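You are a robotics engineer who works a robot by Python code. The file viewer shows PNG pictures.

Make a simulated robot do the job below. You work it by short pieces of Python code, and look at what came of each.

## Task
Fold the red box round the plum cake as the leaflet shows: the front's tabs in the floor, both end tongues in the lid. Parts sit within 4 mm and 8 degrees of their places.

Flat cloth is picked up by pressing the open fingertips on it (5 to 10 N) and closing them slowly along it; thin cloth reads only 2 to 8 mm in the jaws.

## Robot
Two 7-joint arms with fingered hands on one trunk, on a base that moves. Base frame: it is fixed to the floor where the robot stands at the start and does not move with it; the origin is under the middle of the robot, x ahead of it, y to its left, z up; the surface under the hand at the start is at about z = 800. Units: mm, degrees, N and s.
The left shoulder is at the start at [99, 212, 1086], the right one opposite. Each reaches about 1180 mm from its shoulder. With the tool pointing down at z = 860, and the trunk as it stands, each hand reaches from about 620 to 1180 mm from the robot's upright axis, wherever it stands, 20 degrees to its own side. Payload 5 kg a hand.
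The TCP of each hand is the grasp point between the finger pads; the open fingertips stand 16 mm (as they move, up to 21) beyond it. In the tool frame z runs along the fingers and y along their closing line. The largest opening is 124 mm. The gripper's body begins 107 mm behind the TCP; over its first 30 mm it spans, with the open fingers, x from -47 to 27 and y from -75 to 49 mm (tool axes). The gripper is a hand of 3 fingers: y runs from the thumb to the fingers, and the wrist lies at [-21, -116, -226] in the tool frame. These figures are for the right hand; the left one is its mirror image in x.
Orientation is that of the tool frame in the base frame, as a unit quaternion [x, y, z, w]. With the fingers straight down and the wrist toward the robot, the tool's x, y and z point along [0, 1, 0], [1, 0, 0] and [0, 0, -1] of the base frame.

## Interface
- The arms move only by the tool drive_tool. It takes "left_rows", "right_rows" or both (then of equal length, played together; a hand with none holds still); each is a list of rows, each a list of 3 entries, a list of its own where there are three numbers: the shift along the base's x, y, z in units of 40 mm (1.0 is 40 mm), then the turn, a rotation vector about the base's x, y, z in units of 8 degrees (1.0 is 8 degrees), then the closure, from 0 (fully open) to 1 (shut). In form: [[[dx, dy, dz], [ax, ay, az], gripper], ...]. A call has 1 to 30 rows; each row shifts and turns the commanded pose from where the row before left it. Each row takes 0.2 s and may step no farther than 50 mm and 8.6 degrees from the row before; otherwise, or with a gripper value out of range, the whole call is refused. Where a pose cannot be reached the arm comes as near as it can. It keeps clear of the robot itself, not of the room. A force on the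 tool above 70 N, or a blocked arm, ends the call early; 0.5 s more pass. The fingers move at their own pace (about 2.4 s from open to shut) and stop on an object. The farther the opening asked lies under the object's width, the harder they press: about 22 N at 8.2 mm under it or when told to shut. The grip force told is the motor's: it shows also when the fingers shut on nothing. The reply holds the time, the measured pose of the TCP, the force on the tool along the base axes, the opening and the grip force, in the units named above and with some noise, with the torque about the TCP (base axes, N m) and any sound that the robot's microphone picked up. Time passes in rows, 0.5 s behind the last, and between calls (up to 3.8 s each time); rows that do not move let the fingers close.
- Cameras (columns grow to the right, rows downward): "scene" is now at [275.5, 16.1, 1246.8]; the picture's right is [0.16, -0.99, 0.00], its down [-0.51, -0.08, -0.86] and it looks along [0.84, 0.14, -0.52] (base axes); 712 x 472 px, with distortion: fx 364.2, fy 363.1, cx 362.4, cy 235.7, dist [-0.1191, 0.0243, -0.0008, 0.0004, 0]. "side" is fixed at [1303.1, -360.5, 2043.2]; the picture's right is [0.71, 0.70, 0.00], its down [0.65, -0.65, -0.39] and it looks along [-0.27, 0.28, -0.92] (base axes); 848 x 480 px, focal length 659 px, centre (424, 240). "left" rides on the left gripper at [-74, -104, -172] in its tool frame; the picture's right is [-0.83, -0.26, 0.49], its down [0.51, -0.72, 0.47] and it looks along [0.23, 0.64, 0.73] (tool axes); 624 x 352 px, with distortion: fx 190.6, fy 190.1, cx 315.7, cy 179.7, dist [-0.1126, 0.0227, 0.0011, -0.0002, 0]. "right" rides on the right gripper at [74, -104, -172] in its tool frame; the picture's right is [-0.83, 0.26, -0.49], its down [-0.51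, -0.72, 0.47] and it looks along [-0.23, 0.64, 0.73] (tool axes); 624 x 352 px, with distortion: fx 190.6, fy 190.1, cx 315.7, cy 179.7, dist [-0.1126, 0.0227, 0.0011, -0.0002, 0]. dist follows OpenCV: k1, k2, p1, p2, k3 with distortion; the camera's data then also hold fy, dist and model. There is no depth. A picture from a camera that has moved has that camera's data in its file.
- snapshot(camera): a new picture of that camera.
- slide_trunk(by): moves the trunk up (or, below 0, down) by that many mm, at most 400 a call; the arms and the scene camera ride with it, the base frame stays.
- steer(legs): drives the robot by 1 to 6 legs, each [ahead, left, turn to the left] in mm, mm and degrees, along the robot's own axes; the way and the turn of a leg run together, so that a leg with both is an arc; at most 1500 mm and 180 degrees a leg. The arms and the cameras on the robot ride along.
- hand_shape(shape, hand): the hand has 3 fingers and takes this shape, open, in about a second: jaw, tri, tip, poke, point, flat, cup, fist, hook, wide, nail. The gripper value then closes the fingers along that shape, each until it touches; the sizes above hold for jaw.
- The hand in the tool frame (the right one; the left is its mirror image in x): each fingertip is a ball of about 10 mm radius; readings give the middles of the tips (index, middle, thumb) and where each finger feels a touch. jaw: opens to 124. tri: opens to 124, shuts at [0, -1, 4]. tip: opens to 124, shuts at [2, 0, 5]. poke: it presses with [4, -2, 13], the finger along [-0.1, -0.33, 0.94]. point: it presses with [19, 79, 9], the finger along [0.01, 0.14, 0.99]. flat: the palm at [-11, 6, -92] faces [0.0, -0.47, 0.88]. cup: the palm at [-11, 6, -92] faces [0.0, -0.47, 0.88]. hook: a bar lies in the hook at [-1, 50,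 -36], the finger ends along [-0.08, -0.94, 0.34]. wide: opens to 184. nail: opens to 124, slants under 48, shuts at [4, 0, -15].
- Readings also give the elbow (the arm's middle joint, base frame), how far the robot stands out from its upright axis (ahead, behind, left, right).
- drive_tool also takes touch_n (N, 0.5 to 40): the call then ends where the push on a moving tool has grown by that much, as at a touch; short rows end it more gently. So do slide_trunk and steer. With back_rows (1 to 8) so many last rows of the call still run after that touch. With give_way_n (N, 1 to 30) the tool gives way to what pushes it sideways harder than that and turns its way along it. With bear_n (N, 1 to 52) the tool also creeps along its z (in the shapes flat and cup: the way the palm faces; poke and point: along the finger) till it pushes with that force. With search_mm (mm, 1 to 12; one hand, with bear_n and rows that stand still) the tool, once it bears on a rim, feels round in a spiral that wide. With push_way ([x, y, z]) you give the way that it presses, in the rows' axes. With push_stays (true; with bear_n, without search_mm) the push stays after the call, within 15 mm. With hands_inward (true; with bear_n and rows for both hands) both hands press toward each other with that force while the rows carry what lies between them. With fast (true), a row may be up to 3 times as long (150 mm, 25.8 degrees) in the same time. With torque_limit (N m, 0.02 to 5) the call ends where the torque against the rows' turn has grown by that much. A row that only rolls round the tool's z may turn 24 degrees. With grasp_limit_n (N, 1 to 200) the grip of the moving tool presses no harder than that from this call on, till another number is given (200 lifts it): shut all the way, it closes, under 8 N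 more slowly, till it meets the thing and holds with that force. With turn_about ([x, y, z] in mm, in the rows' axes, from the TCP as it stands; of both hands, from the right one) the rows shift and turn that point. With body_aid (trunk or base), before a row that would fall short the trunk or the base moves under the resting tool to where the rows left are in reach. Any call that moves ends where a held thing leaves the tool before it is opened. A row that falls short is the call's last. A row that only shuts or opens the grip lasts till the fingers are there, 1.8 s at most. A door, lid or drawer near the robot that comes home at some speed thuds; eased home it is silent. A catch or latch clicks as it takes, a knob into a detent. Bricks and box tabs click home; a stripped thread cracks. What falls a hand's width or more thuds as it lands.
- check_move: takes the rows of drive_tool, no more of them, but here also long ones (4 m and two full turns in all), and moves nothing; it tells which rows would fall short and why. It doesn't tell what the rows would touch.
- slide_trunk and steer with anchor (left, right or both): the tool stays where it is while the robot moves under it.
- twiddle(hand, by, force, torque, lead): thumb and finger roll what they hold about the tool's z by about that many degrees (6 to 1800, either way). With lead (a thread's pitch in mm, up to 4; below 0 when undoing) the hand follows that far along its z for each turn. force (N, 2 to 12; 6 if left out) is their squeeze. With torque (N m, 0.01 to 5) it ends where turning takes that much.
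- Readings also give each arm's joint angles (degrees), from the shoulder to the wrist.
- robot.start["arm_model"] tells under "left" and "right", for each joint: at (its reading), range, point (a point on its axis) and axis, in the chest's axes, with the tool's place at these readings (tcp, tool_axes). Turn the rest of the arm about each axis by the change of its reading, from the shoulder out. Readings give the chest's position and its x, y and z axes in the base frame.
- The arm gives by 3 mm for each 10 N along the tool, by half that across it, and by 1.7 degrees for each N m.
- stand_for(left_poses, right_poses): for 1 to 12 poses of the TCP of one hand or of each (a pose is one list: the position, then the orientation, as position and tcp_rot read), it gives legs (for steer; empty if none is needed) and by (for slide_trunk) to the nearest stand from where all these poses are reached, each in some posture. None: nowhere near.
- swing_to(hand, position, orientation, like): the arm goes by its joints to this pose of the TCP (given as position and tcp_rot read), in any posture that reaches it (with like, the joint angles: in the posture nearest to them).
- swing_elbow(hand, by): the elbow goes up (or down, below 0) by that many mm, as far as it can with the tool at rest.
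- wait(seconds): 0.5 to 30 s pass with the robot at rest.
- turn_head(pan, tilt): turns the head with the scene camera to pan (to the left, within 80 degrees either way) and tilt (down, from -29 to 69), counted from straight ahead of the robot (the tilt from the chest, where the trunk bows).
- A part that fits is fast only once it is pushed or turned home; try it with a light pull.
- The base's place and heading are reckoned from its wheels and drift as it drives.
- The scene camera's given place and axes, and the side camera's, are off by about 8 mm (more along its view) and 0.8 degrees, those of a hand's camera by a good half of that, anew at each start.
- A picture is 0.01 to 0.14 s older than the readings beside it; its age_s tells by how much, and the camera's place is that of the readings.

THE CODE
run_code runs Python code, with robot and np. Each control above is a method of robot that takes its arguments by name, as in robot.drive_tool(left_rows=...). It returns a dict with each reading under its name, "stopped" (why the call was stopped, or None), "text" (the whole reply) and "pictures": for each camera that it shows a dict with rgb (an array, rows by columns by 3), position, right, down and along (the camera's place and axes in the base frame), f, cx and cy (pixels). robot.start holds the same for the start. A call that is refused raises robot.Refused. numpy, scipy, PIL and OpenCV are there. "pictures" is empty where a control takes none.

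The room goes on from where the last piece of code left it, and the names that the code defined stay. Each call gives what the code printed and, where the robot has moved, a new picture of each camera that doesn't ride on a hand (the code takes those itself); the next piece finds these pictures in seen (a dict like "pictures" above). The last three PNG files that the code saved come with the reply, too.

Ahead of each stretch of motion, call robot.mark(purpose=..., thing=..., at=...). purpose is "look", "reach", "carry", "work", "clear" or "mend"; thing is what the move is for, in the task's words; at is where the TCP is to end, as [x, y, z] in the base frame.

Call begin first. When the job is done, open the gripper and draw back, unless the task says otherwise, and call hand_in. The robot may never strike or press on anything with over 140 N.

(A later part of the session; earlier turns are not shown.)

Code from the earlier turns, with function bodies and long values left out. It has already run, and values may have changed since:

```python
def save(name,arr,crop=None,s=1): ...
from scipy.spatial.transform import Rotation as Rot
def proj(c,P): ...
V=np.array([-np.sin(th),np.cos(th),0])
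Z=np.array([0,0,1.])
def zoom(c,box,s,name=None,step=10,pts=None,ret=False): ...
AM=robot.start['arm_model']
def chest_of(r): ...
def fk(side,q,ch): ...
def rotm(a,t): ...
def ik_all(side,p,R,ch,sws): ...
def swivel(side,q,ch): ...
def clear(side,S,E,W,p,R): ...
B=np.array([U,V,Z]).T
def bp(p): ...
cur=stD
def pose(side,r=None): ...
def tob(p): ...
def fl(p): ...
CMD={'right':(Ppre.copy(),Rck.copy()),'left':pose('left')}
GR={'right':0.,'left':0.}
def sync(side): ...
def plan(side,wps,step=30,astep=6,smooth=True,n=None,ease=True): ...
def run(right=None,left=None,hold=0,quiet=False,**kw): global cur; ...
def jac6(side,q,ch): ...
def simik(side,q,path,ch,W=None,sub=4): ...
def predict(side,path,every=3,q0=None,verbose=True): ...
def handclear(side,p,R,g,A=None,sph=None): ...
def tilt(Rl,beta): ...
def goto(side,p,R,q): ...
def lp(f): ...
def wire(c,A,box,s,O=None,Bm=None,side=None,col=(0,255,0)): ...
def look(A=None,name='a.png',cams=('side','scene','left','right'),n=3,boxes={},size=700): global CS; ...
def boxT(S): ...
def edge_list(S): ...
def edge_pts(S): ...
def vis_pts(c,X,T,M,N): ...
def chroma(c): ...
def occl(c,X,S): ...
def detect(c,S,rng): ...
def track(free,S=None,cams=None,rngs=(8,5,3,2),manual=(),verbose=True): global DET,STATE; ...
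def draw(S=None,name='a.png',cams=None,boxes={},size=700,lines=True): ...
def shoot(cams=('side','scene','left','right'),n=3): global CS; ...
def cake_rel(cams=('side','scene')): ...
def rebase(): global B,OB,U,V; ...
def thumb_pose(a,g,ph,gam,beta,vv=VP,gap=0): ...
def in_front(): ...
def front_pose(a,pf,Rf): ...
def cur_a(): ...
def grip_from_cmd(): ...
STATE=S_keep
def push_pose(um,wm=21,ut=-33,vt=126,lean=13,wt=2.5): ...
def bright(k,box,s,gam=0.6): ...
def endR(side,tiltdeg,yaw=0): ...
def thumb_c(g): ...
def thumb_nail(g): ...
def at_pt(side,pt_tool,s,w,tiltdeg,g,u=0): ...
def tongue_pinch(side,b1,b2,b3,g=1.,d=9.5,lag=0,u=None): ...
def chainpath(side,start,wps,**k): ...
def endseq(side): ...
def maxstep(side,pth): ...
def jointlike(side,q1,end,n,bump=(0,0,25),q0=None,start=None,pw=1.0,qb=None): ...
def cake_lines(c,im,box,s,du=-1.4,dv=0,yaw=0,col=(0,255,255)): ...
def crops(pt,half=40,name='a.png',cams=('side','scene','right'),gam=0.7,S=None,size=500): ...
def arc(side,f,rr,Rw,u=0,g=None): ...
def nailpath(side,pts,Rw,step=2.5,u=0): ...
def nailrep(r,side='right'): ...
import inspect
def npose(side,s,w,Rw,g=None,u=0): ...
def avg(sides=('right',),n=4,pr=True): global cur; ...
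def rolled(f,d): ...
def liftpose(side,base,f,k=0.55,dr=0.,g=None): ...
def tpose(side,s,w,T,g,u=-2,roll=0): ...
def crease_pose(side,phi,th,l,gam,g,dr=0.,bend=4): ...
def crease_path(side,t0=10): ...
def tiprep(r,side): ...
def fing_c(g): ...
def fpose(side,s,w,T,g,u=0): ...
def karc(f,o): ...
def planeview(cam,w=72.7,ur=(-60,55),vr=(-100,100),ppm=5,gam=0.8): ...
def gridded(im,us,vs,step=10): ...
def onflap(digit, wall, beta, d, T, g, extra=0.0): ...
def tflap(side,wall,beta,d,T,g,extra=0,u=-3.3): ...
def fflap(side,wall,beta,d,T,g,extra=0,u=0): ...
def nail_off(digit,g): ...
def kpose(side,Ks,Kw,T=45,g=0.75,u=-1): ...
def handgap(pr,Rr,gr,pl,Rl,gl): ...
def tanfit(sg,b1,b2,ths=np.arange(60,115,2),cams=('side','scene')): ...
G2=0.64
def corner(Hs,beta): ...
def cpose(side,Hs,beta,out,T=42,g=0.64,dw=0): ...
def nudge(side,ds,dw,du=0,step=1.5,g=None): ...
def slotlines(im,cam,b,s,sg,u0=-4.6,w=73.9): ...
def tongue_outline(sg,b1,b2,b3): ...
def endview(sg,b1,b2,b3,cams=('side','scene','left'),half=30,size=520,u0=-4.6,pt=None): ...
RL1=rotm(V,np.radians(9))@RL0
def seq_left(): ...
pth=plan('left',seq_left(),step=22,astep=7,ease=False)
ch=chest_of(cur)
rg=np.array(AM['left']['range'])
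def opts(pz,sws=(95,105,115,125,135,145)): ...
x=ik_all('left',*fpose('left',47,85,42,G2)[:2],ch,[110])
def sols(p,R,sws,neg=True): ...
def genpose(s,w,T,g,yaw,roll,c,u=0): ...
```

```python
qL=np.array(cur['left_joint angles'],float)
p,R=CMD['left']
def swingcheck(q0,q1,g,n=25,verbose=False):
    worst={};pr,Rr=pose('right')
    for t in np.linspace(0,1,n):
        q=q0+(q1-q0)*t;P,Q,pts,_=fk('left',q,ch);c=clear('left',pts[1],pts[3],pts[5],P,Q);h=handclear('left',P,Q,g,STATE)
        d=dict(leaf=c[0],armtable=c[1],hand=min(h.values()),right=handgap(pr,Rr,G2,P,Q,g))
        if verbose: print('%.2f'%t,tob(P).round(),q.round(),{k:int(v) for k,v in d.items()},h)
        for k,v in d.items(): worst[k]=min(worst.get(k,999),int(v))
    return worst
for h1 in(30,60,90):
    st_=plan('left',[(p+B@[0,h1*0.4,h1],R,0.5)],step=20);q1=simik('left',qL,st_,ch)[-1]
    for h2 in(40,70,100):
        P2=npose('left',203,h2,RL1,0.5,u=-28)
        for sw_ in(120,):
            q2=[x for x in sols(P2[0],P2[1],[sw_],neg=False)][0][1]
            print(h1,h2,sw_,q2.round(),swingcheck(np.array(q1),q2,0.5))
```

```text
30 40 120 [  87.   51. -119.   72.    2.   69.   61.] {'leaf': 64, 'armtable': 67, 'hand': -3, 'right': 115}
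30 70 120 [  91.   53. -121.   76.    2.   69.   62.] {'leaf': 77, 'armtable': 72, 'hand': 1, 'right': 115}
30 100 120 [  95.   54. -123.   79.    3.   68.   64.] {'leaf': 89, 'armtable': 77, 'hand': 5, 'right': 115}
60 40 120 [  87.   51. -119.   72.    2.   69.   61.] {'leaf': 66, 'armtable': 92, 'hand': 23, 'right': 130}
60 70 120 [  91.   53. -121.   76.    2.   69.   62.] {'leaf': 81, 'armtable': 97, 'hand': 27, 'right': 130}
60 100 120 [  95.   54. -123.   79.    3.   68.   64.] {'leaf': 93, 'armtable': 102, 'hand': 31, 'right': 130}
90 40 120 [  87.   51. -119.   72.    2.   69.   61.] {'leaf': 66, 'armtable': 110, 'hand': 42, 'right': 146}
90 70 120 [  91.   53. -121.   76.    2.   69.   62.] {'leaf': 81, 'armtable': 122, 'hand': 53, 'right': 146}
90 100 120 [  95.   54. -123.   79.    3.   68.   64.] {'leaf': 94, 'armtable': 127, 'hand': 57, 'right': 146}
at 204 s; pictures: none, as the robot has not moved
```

```python
st_=plan('left',[(p+B@[0,8,35],R,0.7),(p+B@[0,36,88],R,0.5)],step=25);q1=simik('left',qL,st_,ch)[-1]
P2=npose('left',203,52,RL1,0.5,u=-28);q2=sols(P2[0],P2[1],[119],neg=False)[0][1]
print(swingcheck(np.array(q1),q2,0.5,n=11,verbose=True))
keep=CMD['left'];sq=seq_left()[2:];CMD['left']=P2[:2];gk=GR['left'];GR['left']=0.5
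pth=plan('left',sq,step=22,astep=7,ease=False);CMD['left']=keep;GR['left']=gk
qs,w_=predict('left',pth,every=4,q0=q2)
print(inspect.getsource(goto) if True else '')
```

```text
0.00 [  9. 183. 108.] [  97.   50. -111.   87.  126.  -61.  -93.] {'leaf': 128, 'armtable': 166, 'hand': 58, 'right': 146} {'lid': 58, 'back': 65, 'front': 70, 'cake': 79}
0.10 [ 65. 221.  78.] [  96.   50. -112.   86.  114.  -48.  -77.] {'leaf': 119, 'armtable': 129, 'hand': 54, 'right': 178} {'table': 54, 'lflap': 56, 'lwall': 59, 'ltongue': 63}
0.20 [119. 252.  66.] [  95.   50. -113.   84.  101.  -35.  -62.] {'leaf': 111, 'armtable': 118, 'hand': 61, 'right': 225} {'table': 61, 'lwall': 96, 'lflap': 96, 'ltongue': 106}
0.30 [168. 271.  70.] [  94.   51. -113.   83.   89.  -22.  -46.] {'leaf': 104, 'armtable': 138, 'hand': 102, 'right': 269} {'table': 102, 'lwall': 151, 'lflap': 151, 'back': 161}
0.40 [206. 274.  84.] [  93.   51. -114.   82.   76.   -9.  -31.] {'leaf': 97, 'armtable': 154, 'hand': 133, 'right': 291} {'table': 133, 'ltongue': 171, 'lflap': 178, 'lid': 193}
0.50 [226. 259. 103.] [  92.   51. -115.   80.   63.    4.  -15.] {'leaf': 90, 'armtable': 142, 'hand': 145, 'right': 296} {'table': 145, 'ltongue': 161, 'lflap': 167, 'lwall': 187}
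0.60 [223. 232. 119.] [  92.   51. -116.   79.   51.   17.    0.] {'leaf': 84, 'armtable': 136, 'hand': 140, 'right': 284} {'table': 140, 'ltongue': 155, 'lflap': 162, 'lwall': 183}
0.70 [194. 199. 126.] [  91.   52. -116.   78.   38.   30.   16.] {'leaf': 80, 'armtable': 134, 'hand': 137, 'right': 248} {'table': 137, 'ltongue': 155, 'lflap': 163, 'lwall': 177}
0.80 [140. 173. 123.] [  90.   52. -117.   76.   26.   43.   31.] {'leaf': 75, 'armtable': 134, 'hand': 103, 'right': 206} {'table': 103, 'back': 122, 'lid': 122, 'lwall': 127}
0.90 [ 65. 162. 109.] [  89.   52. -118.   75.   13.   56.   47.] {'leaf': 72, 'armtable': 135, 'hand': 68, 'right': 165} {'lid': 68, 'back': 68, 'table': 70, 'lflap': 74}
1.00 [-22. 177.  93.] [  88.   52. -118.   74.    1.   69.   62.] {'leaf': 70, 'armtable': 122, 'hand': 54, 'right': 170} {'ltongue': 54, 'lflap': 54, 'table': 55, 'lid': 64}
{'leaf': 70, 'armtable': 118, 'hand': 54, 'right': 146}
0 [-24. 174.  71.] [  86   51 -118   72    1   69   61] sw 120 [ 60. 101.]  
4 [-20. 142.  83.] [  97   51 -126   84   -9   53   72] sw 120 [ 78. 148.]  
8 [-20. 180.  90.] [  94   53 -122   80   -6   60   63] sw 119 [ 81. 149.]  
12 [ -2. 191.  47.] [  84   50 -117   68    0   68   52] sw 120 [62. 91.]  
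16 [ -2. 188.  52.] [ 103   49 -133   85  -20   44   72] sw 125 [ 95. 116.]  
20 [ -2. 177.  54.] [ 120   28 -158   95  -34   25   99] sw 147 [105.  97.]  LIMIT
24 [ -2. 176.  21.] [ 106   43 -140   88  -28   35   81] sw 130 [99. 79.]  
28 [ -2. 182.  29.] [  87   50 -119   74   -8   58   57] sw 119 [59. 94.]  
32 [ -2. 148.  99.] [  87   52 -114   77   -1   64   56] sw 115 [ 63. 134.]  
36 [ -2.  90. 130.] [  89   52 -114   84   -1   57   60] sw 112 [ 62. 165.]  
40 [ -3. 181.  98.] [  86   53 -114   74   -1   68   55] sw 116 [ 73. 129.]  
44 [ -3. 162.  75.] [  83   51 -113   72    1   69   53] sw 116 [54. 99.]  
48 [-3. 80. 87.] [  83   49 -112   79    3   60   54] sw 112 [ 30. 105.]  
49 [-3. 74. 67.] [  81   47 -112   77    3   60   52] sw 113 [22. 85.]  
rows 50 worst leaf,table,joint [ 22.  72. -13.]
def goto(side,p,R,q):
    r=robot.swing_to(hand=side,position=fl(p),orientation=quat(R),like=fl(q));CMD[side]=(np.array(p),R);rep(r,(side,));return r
at 204 s; pictures: none, as the robot has not moved
```

```python
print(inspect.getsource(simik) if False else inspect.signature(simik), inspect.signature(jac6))
def simik2(side,q,path,ch,mg=4):
    q=np.array(q,float);rg=np.array(AM[side]['range']);out=[]
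    for P,Q,g in path:
        for it in range(12):
            p,R,_,_=fk(side,q,ch);e=np.r_[(P-p)/200.,Rot.from_matrix(Q@R.T).as_rotvec()]
            if np.abs(e).max()<3e-4: break
            J=np.zeros((6,7))
            for j in range(7):
                d=np.zeros(7);d[j]=0.01;p2,R2,_,_=fk(side,q+d,ch);J[:,j]=np.r_[(p2-p)/200.,Rot.from_matrix(R2@R.T).as_rotvec()]/0.01
            free=np.ones(7,bool)
            for _ in range(3):
                dq=np.zeros(7);dq[free]=np.linalg.lstsq(J[:,free],e,rcond=None)[0];dq*=min(1,4/np.abs(dq).max())
                bad=((q+dq>rg[:,1]-mg)&(dq>0))|((q+dq<rg[:,0]+mg)&(dq<0))
                if not bad.any(): break
                free&=~bad
            q=q+dq
        out.append(q.copy())
    return out
def pred2(side,path,q0,every=4):
    ch=chest_of(cur);qs=simik2(side,q0,path,ch);rg=np.array(AM[side]['range']);W=[]
    for i,q in enumerate(qs):
        p,R,pts,_=fk(side,q,ch);c=clear(side,pts[1],pts[3],pts[5],p,R);W.append([*c,np.minimum(q-rg[:,0],rg[:,1]-q).min()])
        if every and(i%every==0 or i==len(qs)-1): print(i,tob(p).round(),q.round().astype(int),'sw %.0f'%swivel(side,q,ch),np.round(W[-1]),'err %.1f'%np.linalg.norm(p-path[i][0]))
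    return qs,np.min(W,0)
for sw_ in(112,119):
    q2=sols(P2[0],P2[1],[sw_],neg=False)[0][1]
    qs,w_=pred2('left',pth,q2,every=4);print(w_)
```

```text
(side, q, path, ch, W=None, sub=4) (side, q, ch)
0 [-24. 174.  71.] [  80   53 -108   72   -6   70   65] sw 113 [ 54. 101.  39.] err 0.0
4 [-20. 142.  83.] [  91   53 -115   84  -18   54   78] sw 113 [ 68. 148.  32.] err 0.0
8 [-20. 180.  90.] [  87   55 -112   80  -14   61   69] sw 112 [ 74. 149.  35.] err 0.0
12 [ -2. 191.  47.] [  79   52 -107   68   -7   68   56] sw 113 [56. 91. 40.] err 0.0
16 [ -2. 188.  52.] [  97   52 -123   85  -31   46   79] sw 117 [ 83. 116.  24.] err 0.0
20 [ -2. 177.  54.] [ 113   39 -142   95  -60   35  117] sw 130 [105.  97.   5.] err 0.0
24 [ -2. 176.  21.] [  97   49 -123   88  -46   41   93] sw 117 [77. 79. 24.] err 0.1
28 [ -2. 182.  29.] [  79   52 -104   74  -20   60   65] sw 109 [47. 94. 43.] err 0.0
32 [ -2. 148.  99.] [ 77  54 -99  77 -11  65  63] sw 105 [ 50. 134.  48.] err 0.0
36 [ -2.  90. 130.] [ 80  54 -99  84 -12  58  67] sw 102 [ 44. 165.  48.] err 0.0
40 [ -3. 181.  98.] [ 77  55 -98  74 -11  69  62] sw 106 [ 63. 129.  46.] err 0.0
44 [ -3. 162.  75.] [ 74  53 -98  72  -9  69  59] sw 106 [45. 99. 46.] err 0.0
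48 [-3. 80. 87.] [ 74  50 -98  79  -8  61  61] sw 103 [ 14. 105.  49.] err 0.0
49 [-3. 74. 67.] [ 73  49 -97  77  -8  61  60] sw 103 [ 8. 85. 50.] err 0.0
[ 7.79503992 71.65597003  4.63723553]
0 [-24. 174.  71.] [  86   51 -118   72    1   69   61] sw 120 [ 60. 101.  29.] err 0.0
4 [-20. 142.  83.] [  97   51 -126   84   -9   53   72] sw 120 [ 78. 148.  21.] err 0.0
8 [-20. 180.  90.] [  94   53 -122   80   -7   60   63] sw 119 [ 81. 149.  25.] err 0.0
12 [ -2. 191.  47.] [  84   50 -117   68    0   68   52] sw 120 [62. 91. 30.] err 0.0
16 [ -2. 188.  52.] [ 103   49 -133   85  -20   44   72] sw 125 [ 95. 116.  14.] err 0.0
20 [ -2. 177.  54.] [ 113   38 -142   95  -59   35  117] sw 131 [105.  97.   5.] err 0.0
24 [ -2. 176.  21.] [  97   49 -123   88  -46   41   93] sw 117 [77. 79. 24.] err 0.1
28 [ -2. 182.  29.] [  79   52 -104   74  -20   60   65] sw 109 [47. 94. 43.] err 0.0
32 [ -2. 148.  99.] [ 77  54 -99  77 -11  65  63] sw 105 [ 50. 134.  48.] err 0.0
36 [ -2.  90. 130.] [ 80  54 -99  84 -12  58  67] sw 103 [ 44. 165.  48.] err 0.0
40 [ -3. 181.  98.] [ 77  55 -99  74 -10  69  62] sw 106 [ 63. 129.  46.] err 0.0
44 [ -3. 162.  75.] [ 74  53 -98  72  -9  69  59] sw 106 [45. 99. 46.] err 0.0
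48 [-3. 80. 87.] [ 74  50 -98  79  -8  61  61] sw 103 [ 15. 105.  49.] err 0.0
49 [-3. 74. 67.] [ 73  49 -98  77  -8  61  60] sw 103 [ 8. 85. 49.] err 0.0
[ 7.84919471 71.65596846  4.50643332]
at 204 s; pictures: none, as the robot has not moved
```

```python
q2=sols(P2[0],P2[1],[113],neg=False)[0][1]
print(swingcheck(np.array(q1),q2,0.5))
robot.mark(purpose='reach',thing='red box: shoulder of the left flap',at=fl(npose('left',197,1,RL1,0.5,u=-31)[0]))
r=run(left=st_,quiet=True)
r=goto('left',P2[0],P2[1],q2);cur=r
tiprep(r,'left');tiprep(r,'right')
shoot()
track(['du','dv','yaw','l1'],rngs=(5,3,2))
draw(boxes={'left':(200,130,440,350)})
```

```text
{'leaf': 64, 'armtable': 120, 'hand': 50, 'right': 146}
t 210.3 stopped: None {'right_touch': [[8.9, 26.9, 10.2], [-16.3, 27.0, 10.4], None]}
  left [-21.6 176.3  93.3] z [-0.12 -0.61 -0.78] y [ 0.09 -0.79  0.61] F [-0.6  0.4  0.5] open 60.9 0.2
    q [  81   54 -106   74   -8   69   68] sw 111 clear [ 63. 124.] tips [[-8.8, 39.7, 5.7], [16.5, 40.4, 5.5], [0.0, -42.2, 2.9]]
 tip 0 [-27.3 141.4 114.3] touch None
 tip 1 [ -2.2 141.  111. ] touch None
 tip 2 [-25.9 207.8  65.4] touch None
 tip 0 [-10.5 -46.7  86.2] touch [-11.4 -46.1  79. ]
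 tip 1 [ 13.2 -46.1  86.8] touch [ 13.8 -46.1  78.8]
 tip 2 [ -2.7 -94.   42.6] touch None
{'side': 109, 'scene': 95, 'left': 125, 'right': 78} med 0.59 du -0.5±0.1, dv -1.3±0.2, yaw -0.1±0.1, l1 0.7±0.1
at 210 s; pictures: scene, side, a.png
```

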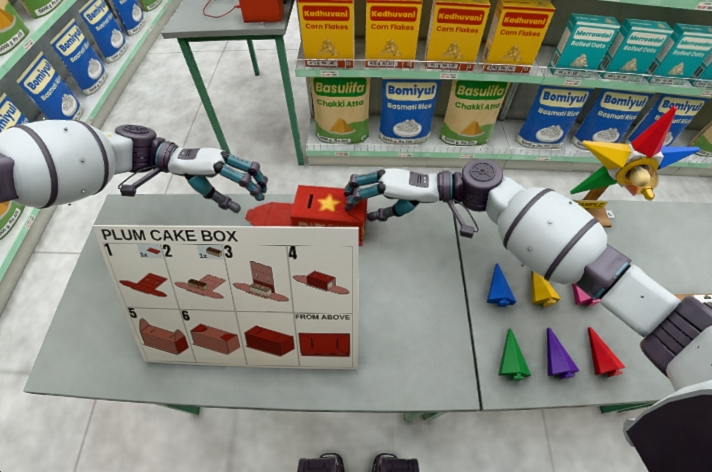

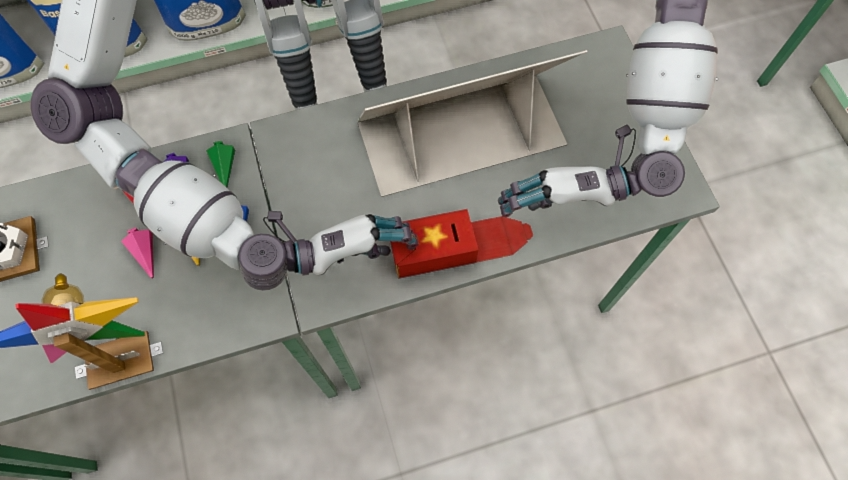

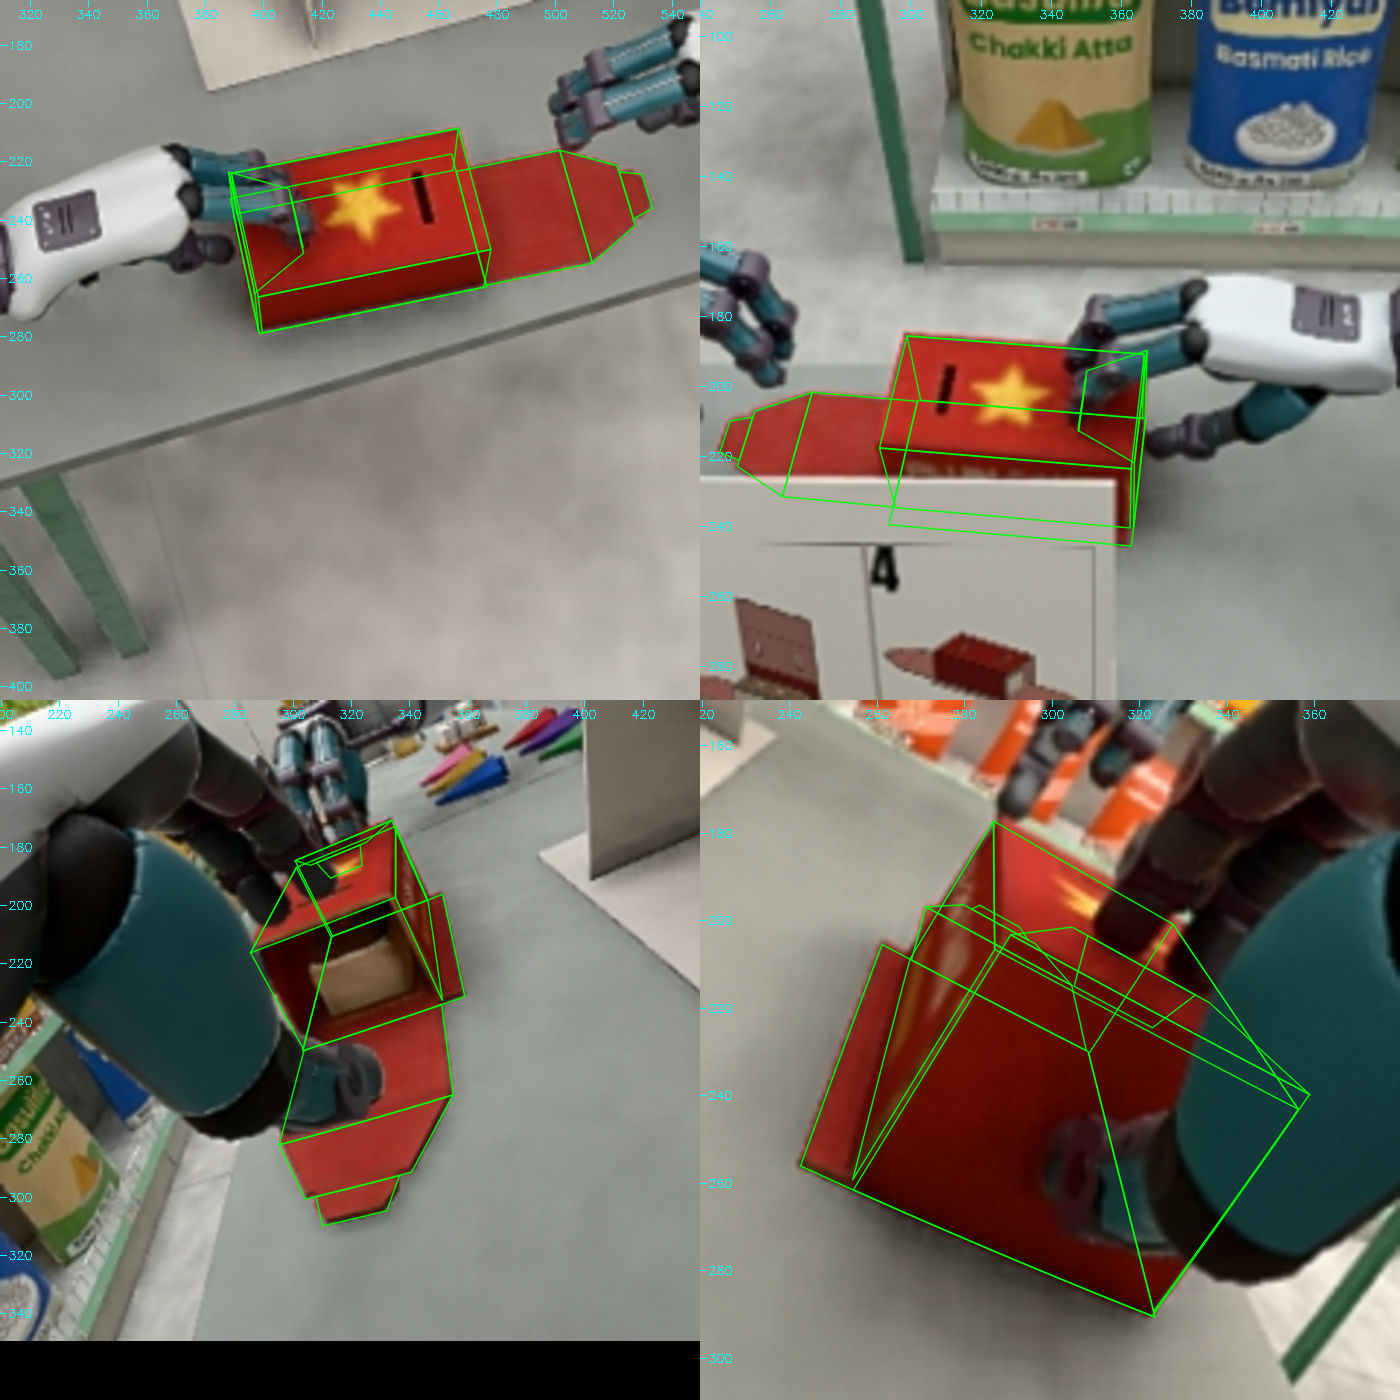

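```python
Sall=dict(STATE);CSall=CS
CS={'left':CSall['left']}
STATE.update(l1=0)
track(['du','dv','dw','yaw'],rngs=(4,3,2));SL=dict(STATE)
CS=CSall;STATE.update(Sall);STATE['l1']=0
print({k:round(float(SL[k]),1) for k in('du','dv','dw','yaw')},{k:round(float(Sall[k]),1) for k in('du','dv','dw','yaw')})
crops(bp([-10,185,2]),40,S=SL,cams=('left',),size=700)
```

```text
{'left': 118} med 0.39 du -0.7±0.2, dv -1.5±0.5, dw 1.8±0.4, yaw 0.1±0.1
{'du': -0.7, 'dv': -1.5, 'dw': 1.8, 'yaw': 0.1} {'du': -0.5, 'dv': -1.3, 'dw': 0.0, 'yaw': -0.1}
at 210 s; pictures: a.png
```

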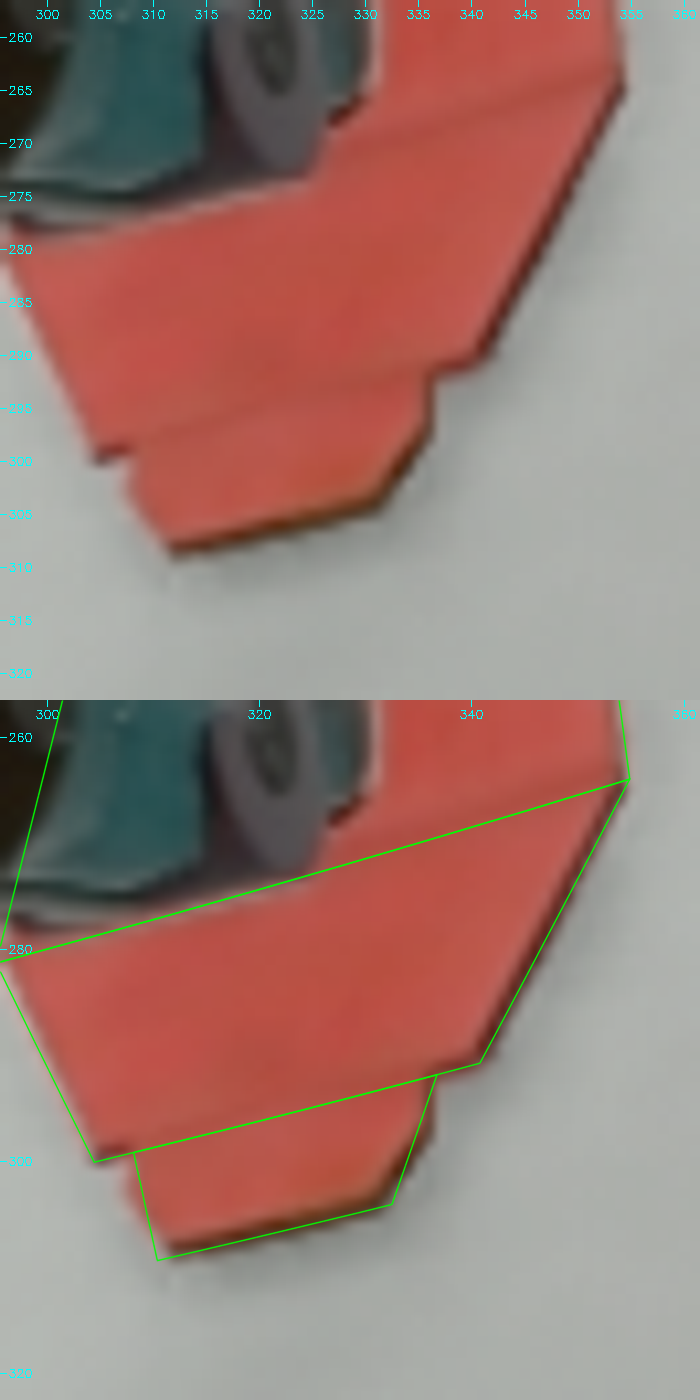

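```python
STATE.update(du=-0.6,dv=-1.4,dw=0,yaw=0.0,l1=0);rebase();sync('left')
RL1=rotm(V,np.radians(9))@B@endR('left',38)
pth=plan('left',[npose('left',198.5,22,RL1,u=-30),npose('left',197.5,7,RL1,u=-30.5)],step=12)
r=run(left=pth,quiet=True);nailrep(r,'left')
pth=plan('left',[npose('left',197.2,-1.5,RL1,u=-30.5)],step=1.0,ease=False)
r=run(left=pth,touch_n=1.5);nailrep(r,'left');tiprep(r,'left')
shoot(('left','side','scene'))
crops(bp([-15,190,2]),35,S=STATE,cams=('left','side','scene'))
```

```text
ball [-27.3 203.3  18.9] nail [-29.4 198.2   6. ] mean F 
t 215.1 stopped: stopped in row 9 (left hand): the force on the tool changed by as much as was asked; the commanded pose now lies on the row's line, as far along as the tool got {'left_touch': [None, None, [8.3, -45.1, 15.4]], 'right_touch': [[8.6, 25.9, 9.8], [-14.6, 26.9, 10.7], None]}
  left [-23.7 171.9  41.3] z [-0.13 -0.62 -0.78] y [ 0.1  -0.79  0.61] F [-0.1  0.   0.7] open 60.9 0.1
    q [  76   51 -105   69   -7   70   64] sw 112 clear [44. 71.] tips [[-8.8, 39.7, 5.7], [16.5, 40.4, 5.5], [0.0, -42.2, 2.9]]
    err left [0. 0. 0.] [0. 0. 0.]
ball [-28.3 203.4  13.4] nail [-30.4 198.3   0.5] mean F 
touch at [-22.  198.    0.5]
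 tip 0 [-29.2 137.1  62.4] touch None
 tip 1 [ -4.1 136.6  58.8] touch None
 tip 2 [-28.3 203.4  13.4] touch [-22.  198.    0.5]
at 215 s; pictures: scene, side, a.png
```

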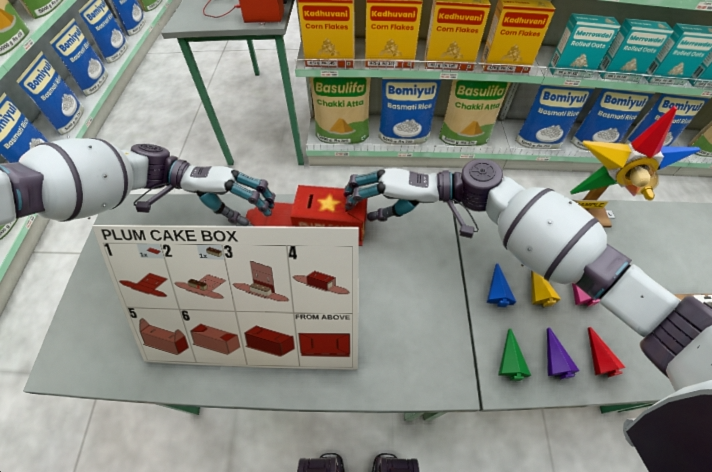

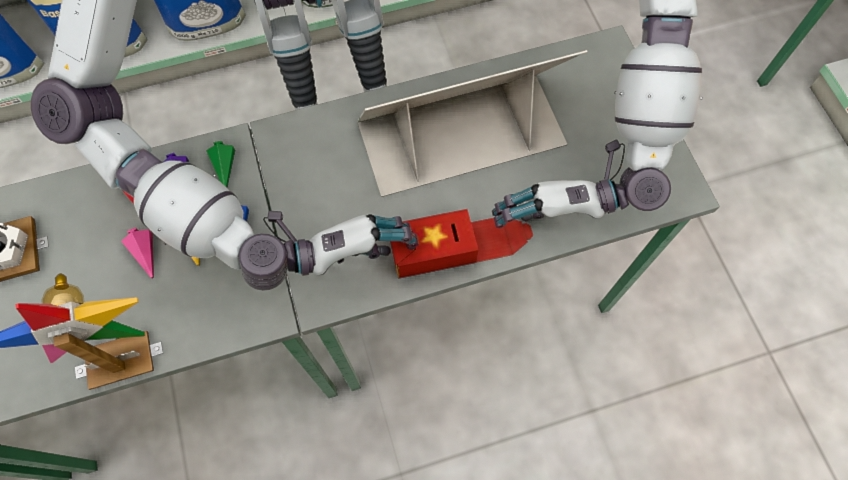

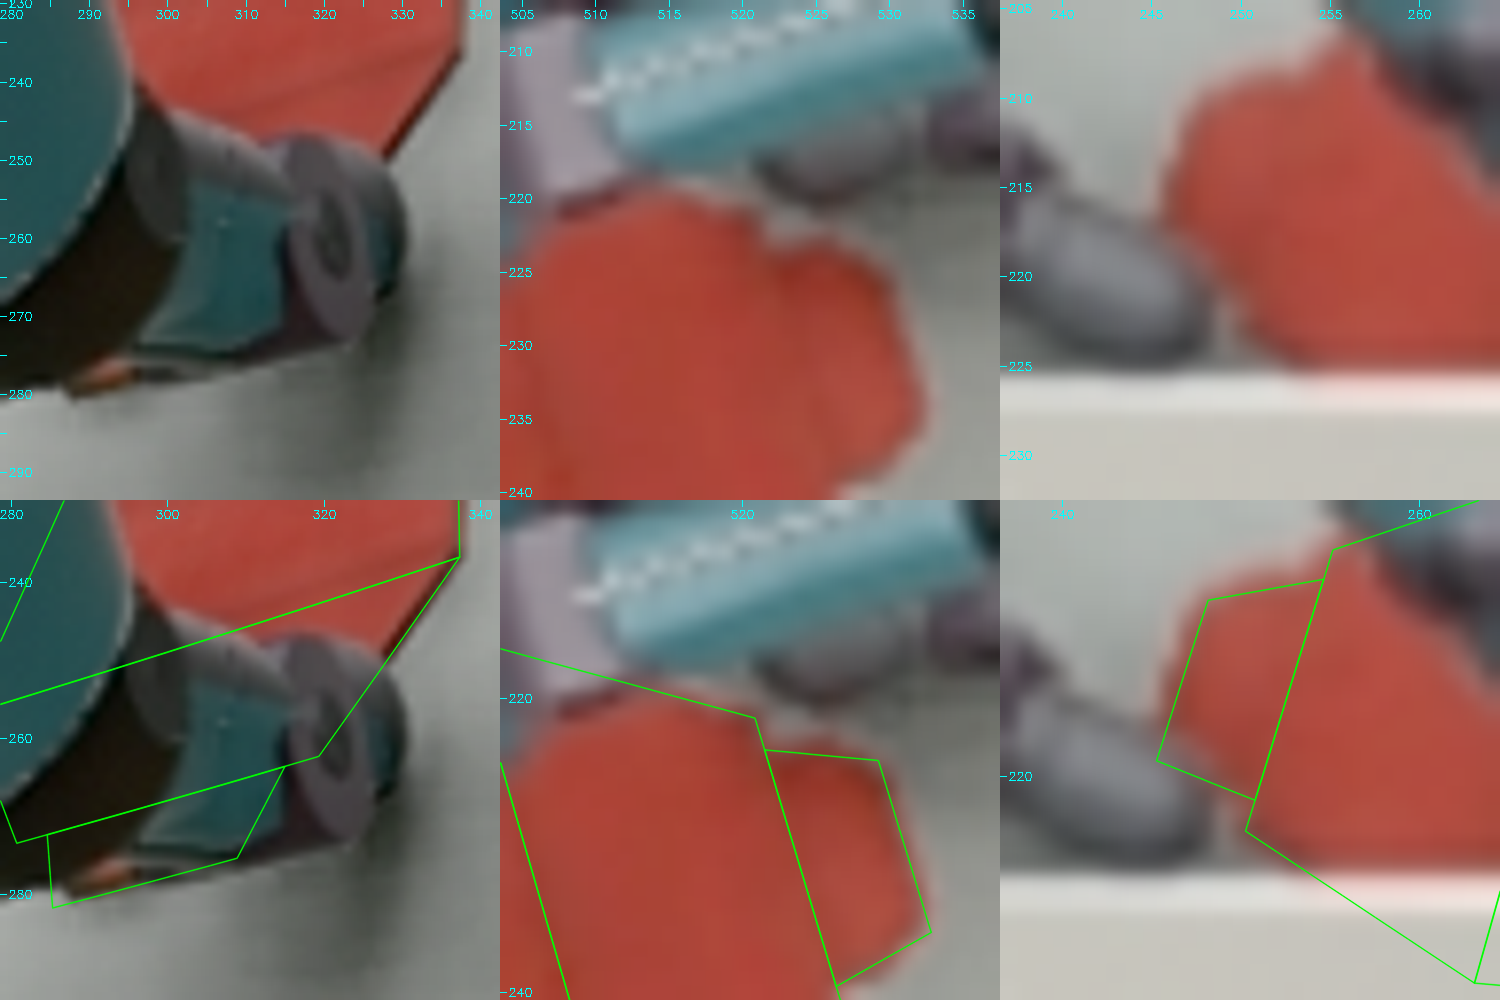

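```python
p,R=CMD['left']
pth=plan('left',[(p+B@[3.2,-3.5,0],R,0.5),(p+B@[3.4,-10.3,0],R,0.5)],step=1.8,ease=False)
r=run(left=pth,hold=3,bear_n=2.5,push_way=[0,0,-1]);nailrep(r,'left');tiprep(r,'right')
```

```text
t 217.6 stopped: None {'left_mean force': [1.95, 3.22, 3.06], 'left_touch': [None, None, [6.7, -47.2, 13.8]], 'right_mean force': [0.32, -0.52, 10.02], 'right_touch': [[9.3, 27.0, 10.2], [-14.8, 26.4, 10.2], None]}
  left [-20.7 162.9  41.9] z [-0.13 -0.61 -0.78] y [ 0.1  -0.79  0.6 ] F [0.  4.1 2.2] open 63.1 0.0
    q [  77   50 -105   70   -8   69   65] sw 112 clear [41. 73.] tips [[-8.8, 39.7, 5.7], [16.5, 40.4, 5.5], [0.9, -43.8, 2.9]]
    err left [0. 0. 0.] [0. 0. 0.]
ball [-24.6 195.9  13.1] nail [-27.4 189.7   1.3] mean F [-0.   3.8  3.1]
touch at [-20.6 192.    1.6]
 tip 0 [-10.5 -43.6  86. ] touch [-11.  -44.3  79.2]
 tip 1 [ 12.9 -44.6  86.4] touch [ 13.1 -44.9  78.7]
 tip 2 [ -1.8 -92.4  42.8] touch None
 mean F [ 0.5 -0.3 10. ] heard None
at 218 s; pictures: scene, side
```

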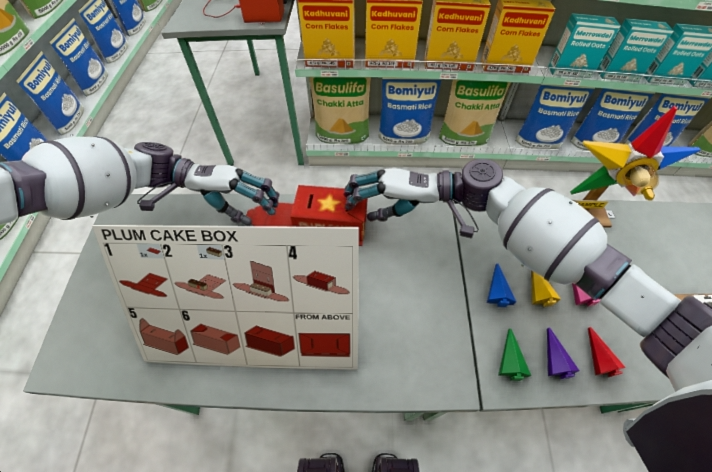

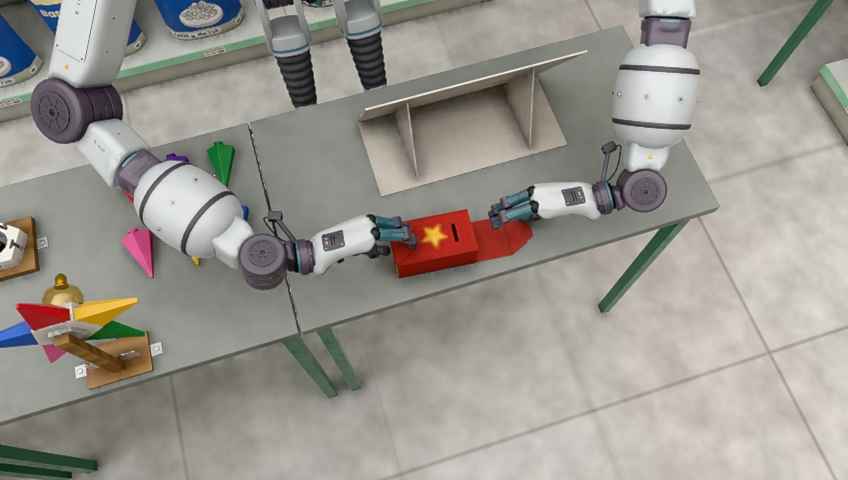

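```python
p,R=CMD['left'];BASE=(p+B@[0,-1.6,-0.2],R)
pth=plan('left',[(*BASE,0.5)],n=2,ease=False);CMDk=CMD['left'];CMD['left']=BASE
pth+=plan('left',[liftpose('left',BASE,f) for f in(2,4,7)],step=2.5,ease=False);CMD['left']=CMDk
robot.mark(purpose='work',thing='red box: lift the left end wall',at=fl(liftpose('left',BASE,42)[0]))
r=run(left=pth,hold=2);nailrep(r,'left');print(r['right_mean force'])
```

```text
t 219.6 stopped: None {'left_mean force': [2.95, 6.44, 0.28], 'left_touch': [None, None, [6.9, -44.4, 14.8]], 'right_mean force': [-1.5, -3.47, 9.68], 'right_touch': [[8.8, 26.3, 10.0], [-15.1, 25.5, 10.4], None]}
  left [-20.7 157.9  52.8] z [-0.12 -0.56 -0.82] y [ 0.1  -0.83  0.55] F [-0.8  7.5  0.2] open 60.8 0.0
    q [  80   52 -107   74  -11   65   68] sw 111 clear [44. 99.] tips [[-8.8, 39.7, 5.7], [16.5, 40.4, 5.5], [-0.2, -42.2, 3.3]]
    err left [ 0.1  0.  -0.2] [-0.  -0.4  0.1]
ball [-25.3 191.2  27. ] nail [-27.1 187.3  14.1] mean F [-0.9  7.   0.3]
touch at [-19.9 186.7  15.2]
[-1.5, -3.47, 9.68]
at 220 s; pictures: scene, side
```

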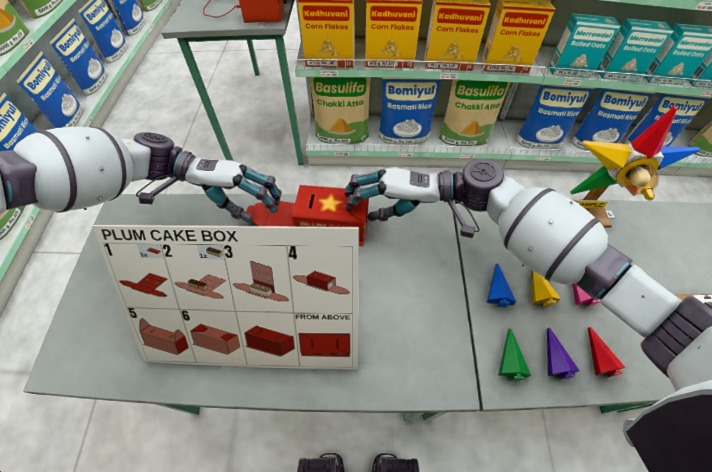

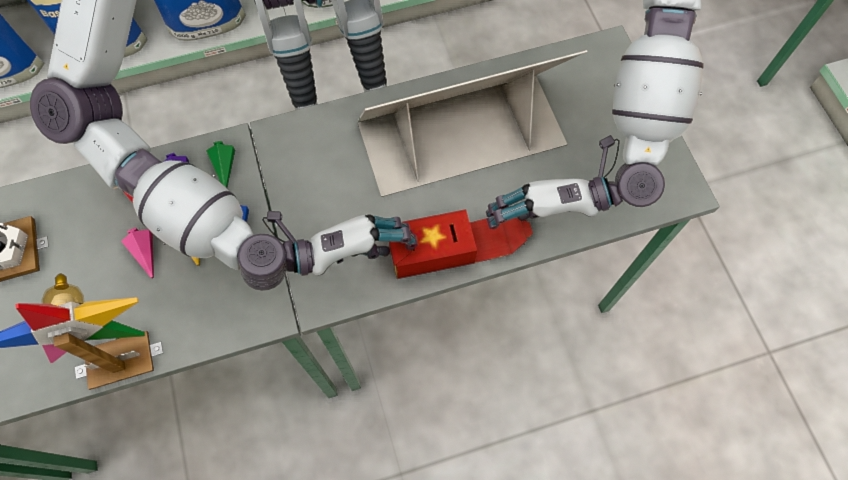

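```python
shoot();STATE.update(dv=-3.5,l1=6,l2=3)
track(['du','dv','yaw','l1'],rngs=(5,3,2));rebase()
BASE=CMD['left']
pth=plan('left',[liftpose('left',BASE,f,dr=d) for f,d in((6,0.1),(15,0.2),(25,0.3),(36,0.3))],step=6,ease=False)
print(pred2('left',pth,cur['left_joint angles'],every=0)[1])
r=run(left=pth,hold=2);nailrep(r,'left');print(B.T@r['right_mean force'])
shoot();STATE.update(l1=41,l2=5)
track(['du','dv','yaw','l1','l2'],rngs=(5,3,2))
draw(boxes={'left':(200,130,440,350)})
```

```text
{'side': 96, 'scene': 85, 'left': 72, 'right': 75} med 0.52 du 0.8±0.1, dv -1.8±0.2, yaw -0.1±0.1, l1 6.3±0.2
[ 46.26878254 109.78803343  28.35219137]
t 222.7 stopped: None {'left_mean force': [3.02, 5.16, 4.58], 'left_touch': [None, None, [7.9, -44.1, 15.5]], 'right_mean force': [-1.77, -2.99, 8.62], 'right_touch': [[8.6, 26.5, 10.3], [-15.0, 26.8, 10.3], None]}
  left [-21.6 120.5 104.9] z [-0.13 -0.24 -0.96] y [ 0.1  -0.97  0.23] F [-0.6  6.2  5.1] open 60.5 0.0
    q [  97   52 -118   91  -30   47   92] sw 112 clear [ 90. 169.] tips [[-8.8, 39.7, 5.7], [16.5, 40.4, 5.5], [-0.1, -40.7, 4.5]]
    err left [0.2 0.5 2.4] [-0.  -0.2  0. ]
ball [-26.3 158.8  91.1] nail [-28.2 161.2  78.4] mean F [-0.2  6.   4.6]
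touch at [-20.1 159.9  78.5]
[ 0.07413228 -3.47383137  8.62      ]
{'side': 85, 'scene': 94, 'left': 72, 'right': 57} med 0.95 du 0.3±0.1, dv -1.3±0.4, yaw 0.2±0.1, l1 40.3±0.3, l2 9.7±0.9
at 223 s; pictures: scene, side, a.png
```

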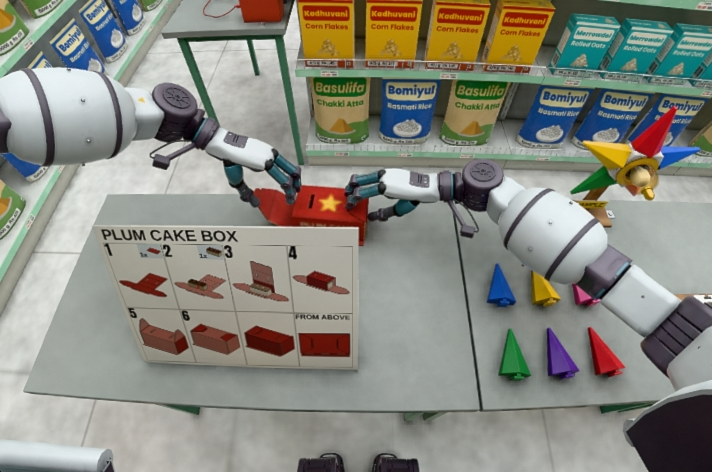

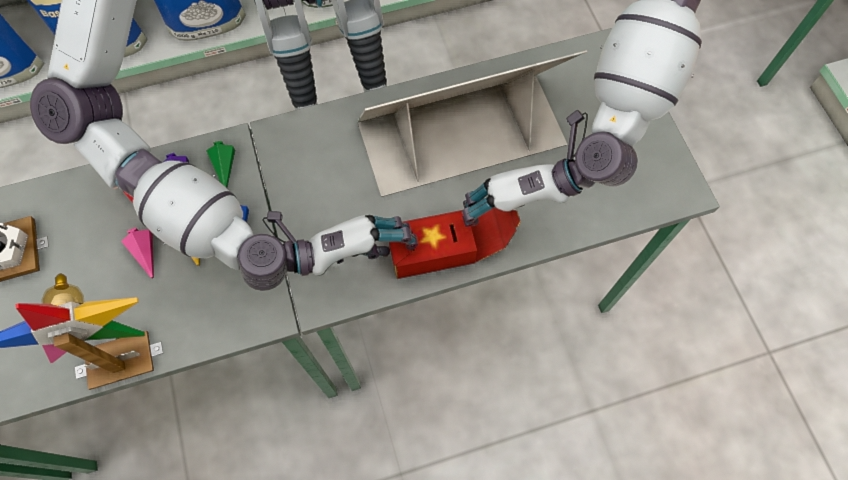

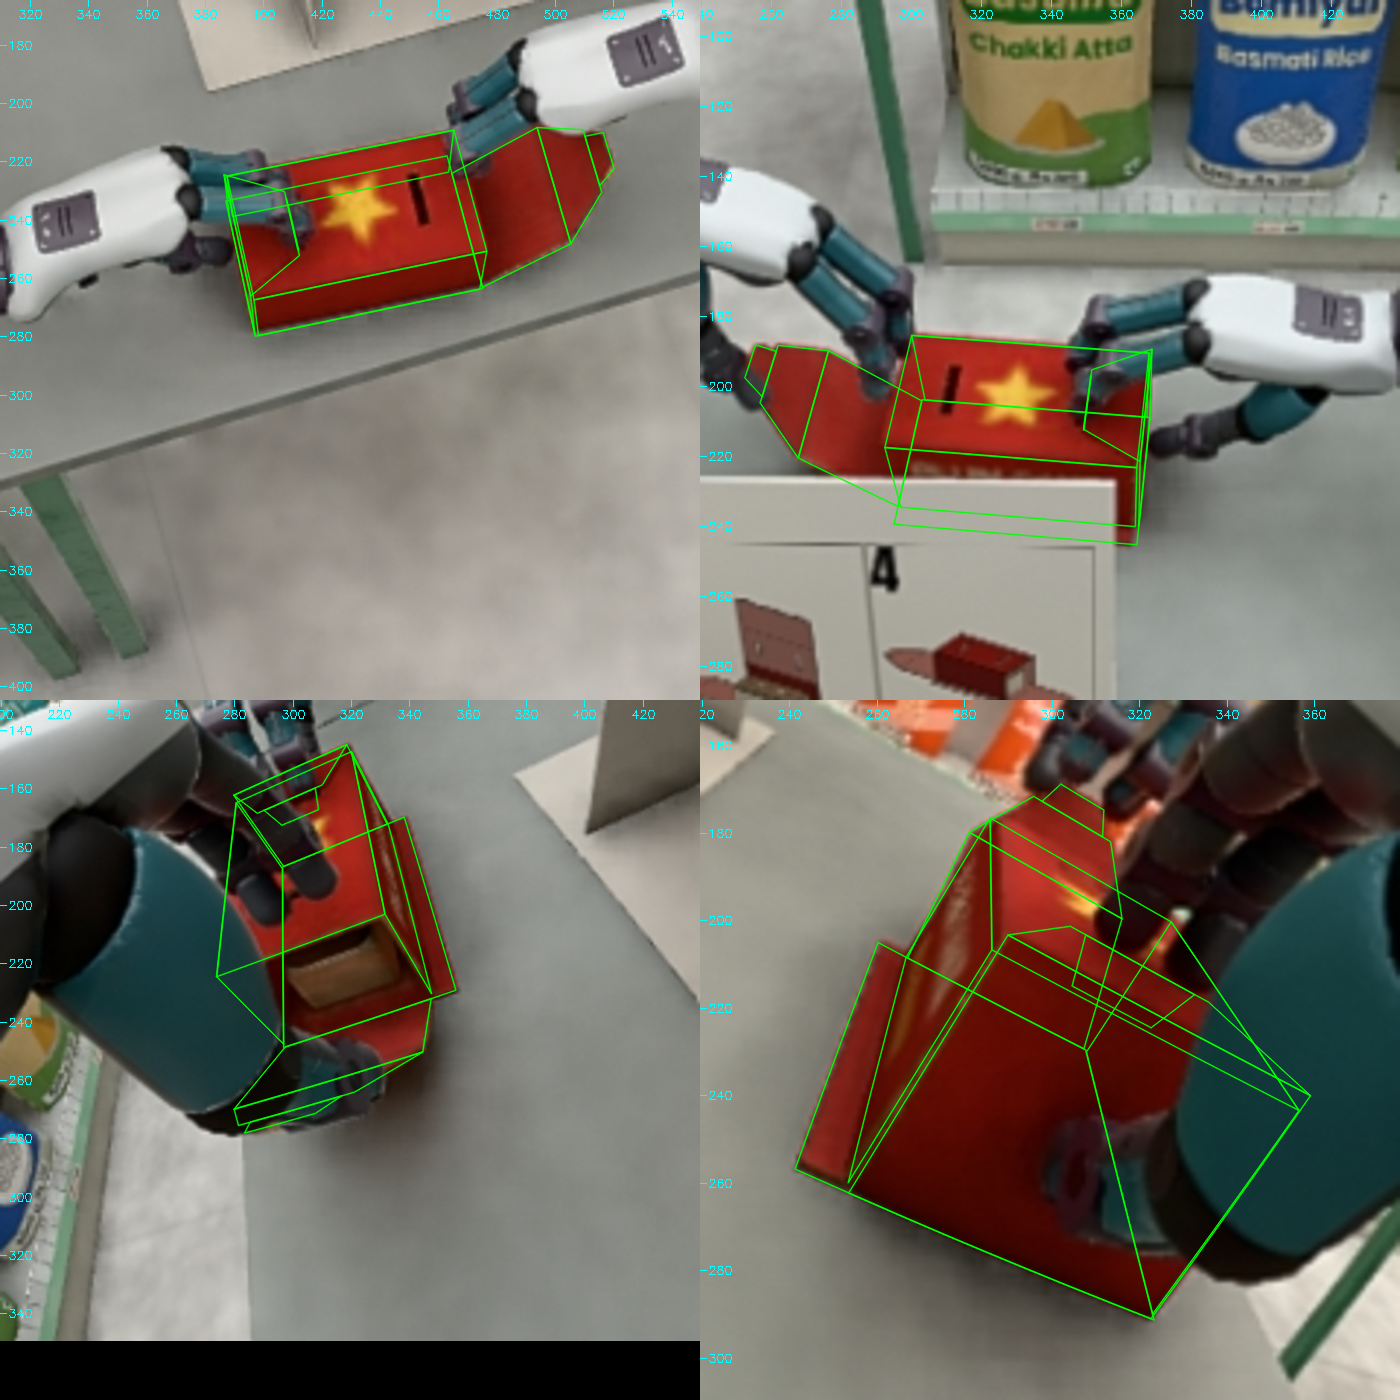

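```python
rebase();sync('left')
p,R=CMD['left']
w1=(p+B@[-4,8,5],R,0.5)
pth=plan('left',[w1,tpose('left',200,82,25,0.55,u=-26,roll=6),tpose('left',222,50,35,0.65,u=-10,roll=2),tpose('left',221,22,38,0.7,u=-3)],step=14,astep=4)
print(pred2('left',pth,cur['left_joint angles'],every=0)[1])
S_=dict(STATE);S_.update(l1=16,l2=2,l3=0)
print([min(handclear('left',*a_,S_).values()) for a_ in pth])
robot.mark(purpose='reach',thing='red box: left tongue',at=fl(pth[-1][0]))
r=run(left=pth);tiprep(r,'left')
shoot(n=6);STATE.update(l1=15,l2=1,l3=0)
track(['du','dv','yaw','l1','l2'],rngs=(8,5,3,2))
draw(boxes={'left':(250,140,400,290)})
c_=CS['left'];x=proj(c_,bp([0,40,55]));b_=(int(x[0]-35),int(x[1]-30),int(x[0]+35),int(x[1]+30))
im=(255*np.clip(c_['rgb']/140.,0,1)**0.55).astype(np.uint8);cc=dict(c_);cc['rgb']=im
save('b.png',np.hstack([zoom(cc,b_,11,None,5,ret=True),wire(cc,STATE,b_,11,*boxT(STATE))]))
```

```text
[55.71257253 77.98330223 28.80454779]
[31, 35, 41, 41, 33, 25, 18, 13, 10, 10, 13]
t 225.5 stopped: None {'right_touch': [[9.5, 27.6, 9.4], [-15.6, 27.5, 9.6], None]}
  left [ -2.8 198.4  41.3] z [-0.   -0.63 -0.78] y [ 0.   -0.78  0.63] F [-0.2 -0.4  0.4] open 38.2 0.0
    q [  75   51 -102   66   -7   72   56] sw 111 clear [54. 73.] tips [[-8.0, 27.7, 5.3], [16.4, 29.6, 5.0], [0.2, -29.3, 4.7]]
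    err left [ 0.2 -2.4 -2.1] [-0.8  0.2 -0.1]
 tip 0 [-10.8 173.5  54.5] touch None
 tip 1 [ 13.6 172.1  55.8] touch None
 tip 2 [ -2.7 218.3  19.2] touch None
{'side': 98, 'scene': 92, 'left': 72, 'right': 73} med 0.44 du -0.7±0.1, dv 1.2±0.2, yaw -0.2±0.1, l1 14.8±0.2, l2 1.2±0.7
at 226 s; pictures: scene, side, a.png, b.png
```

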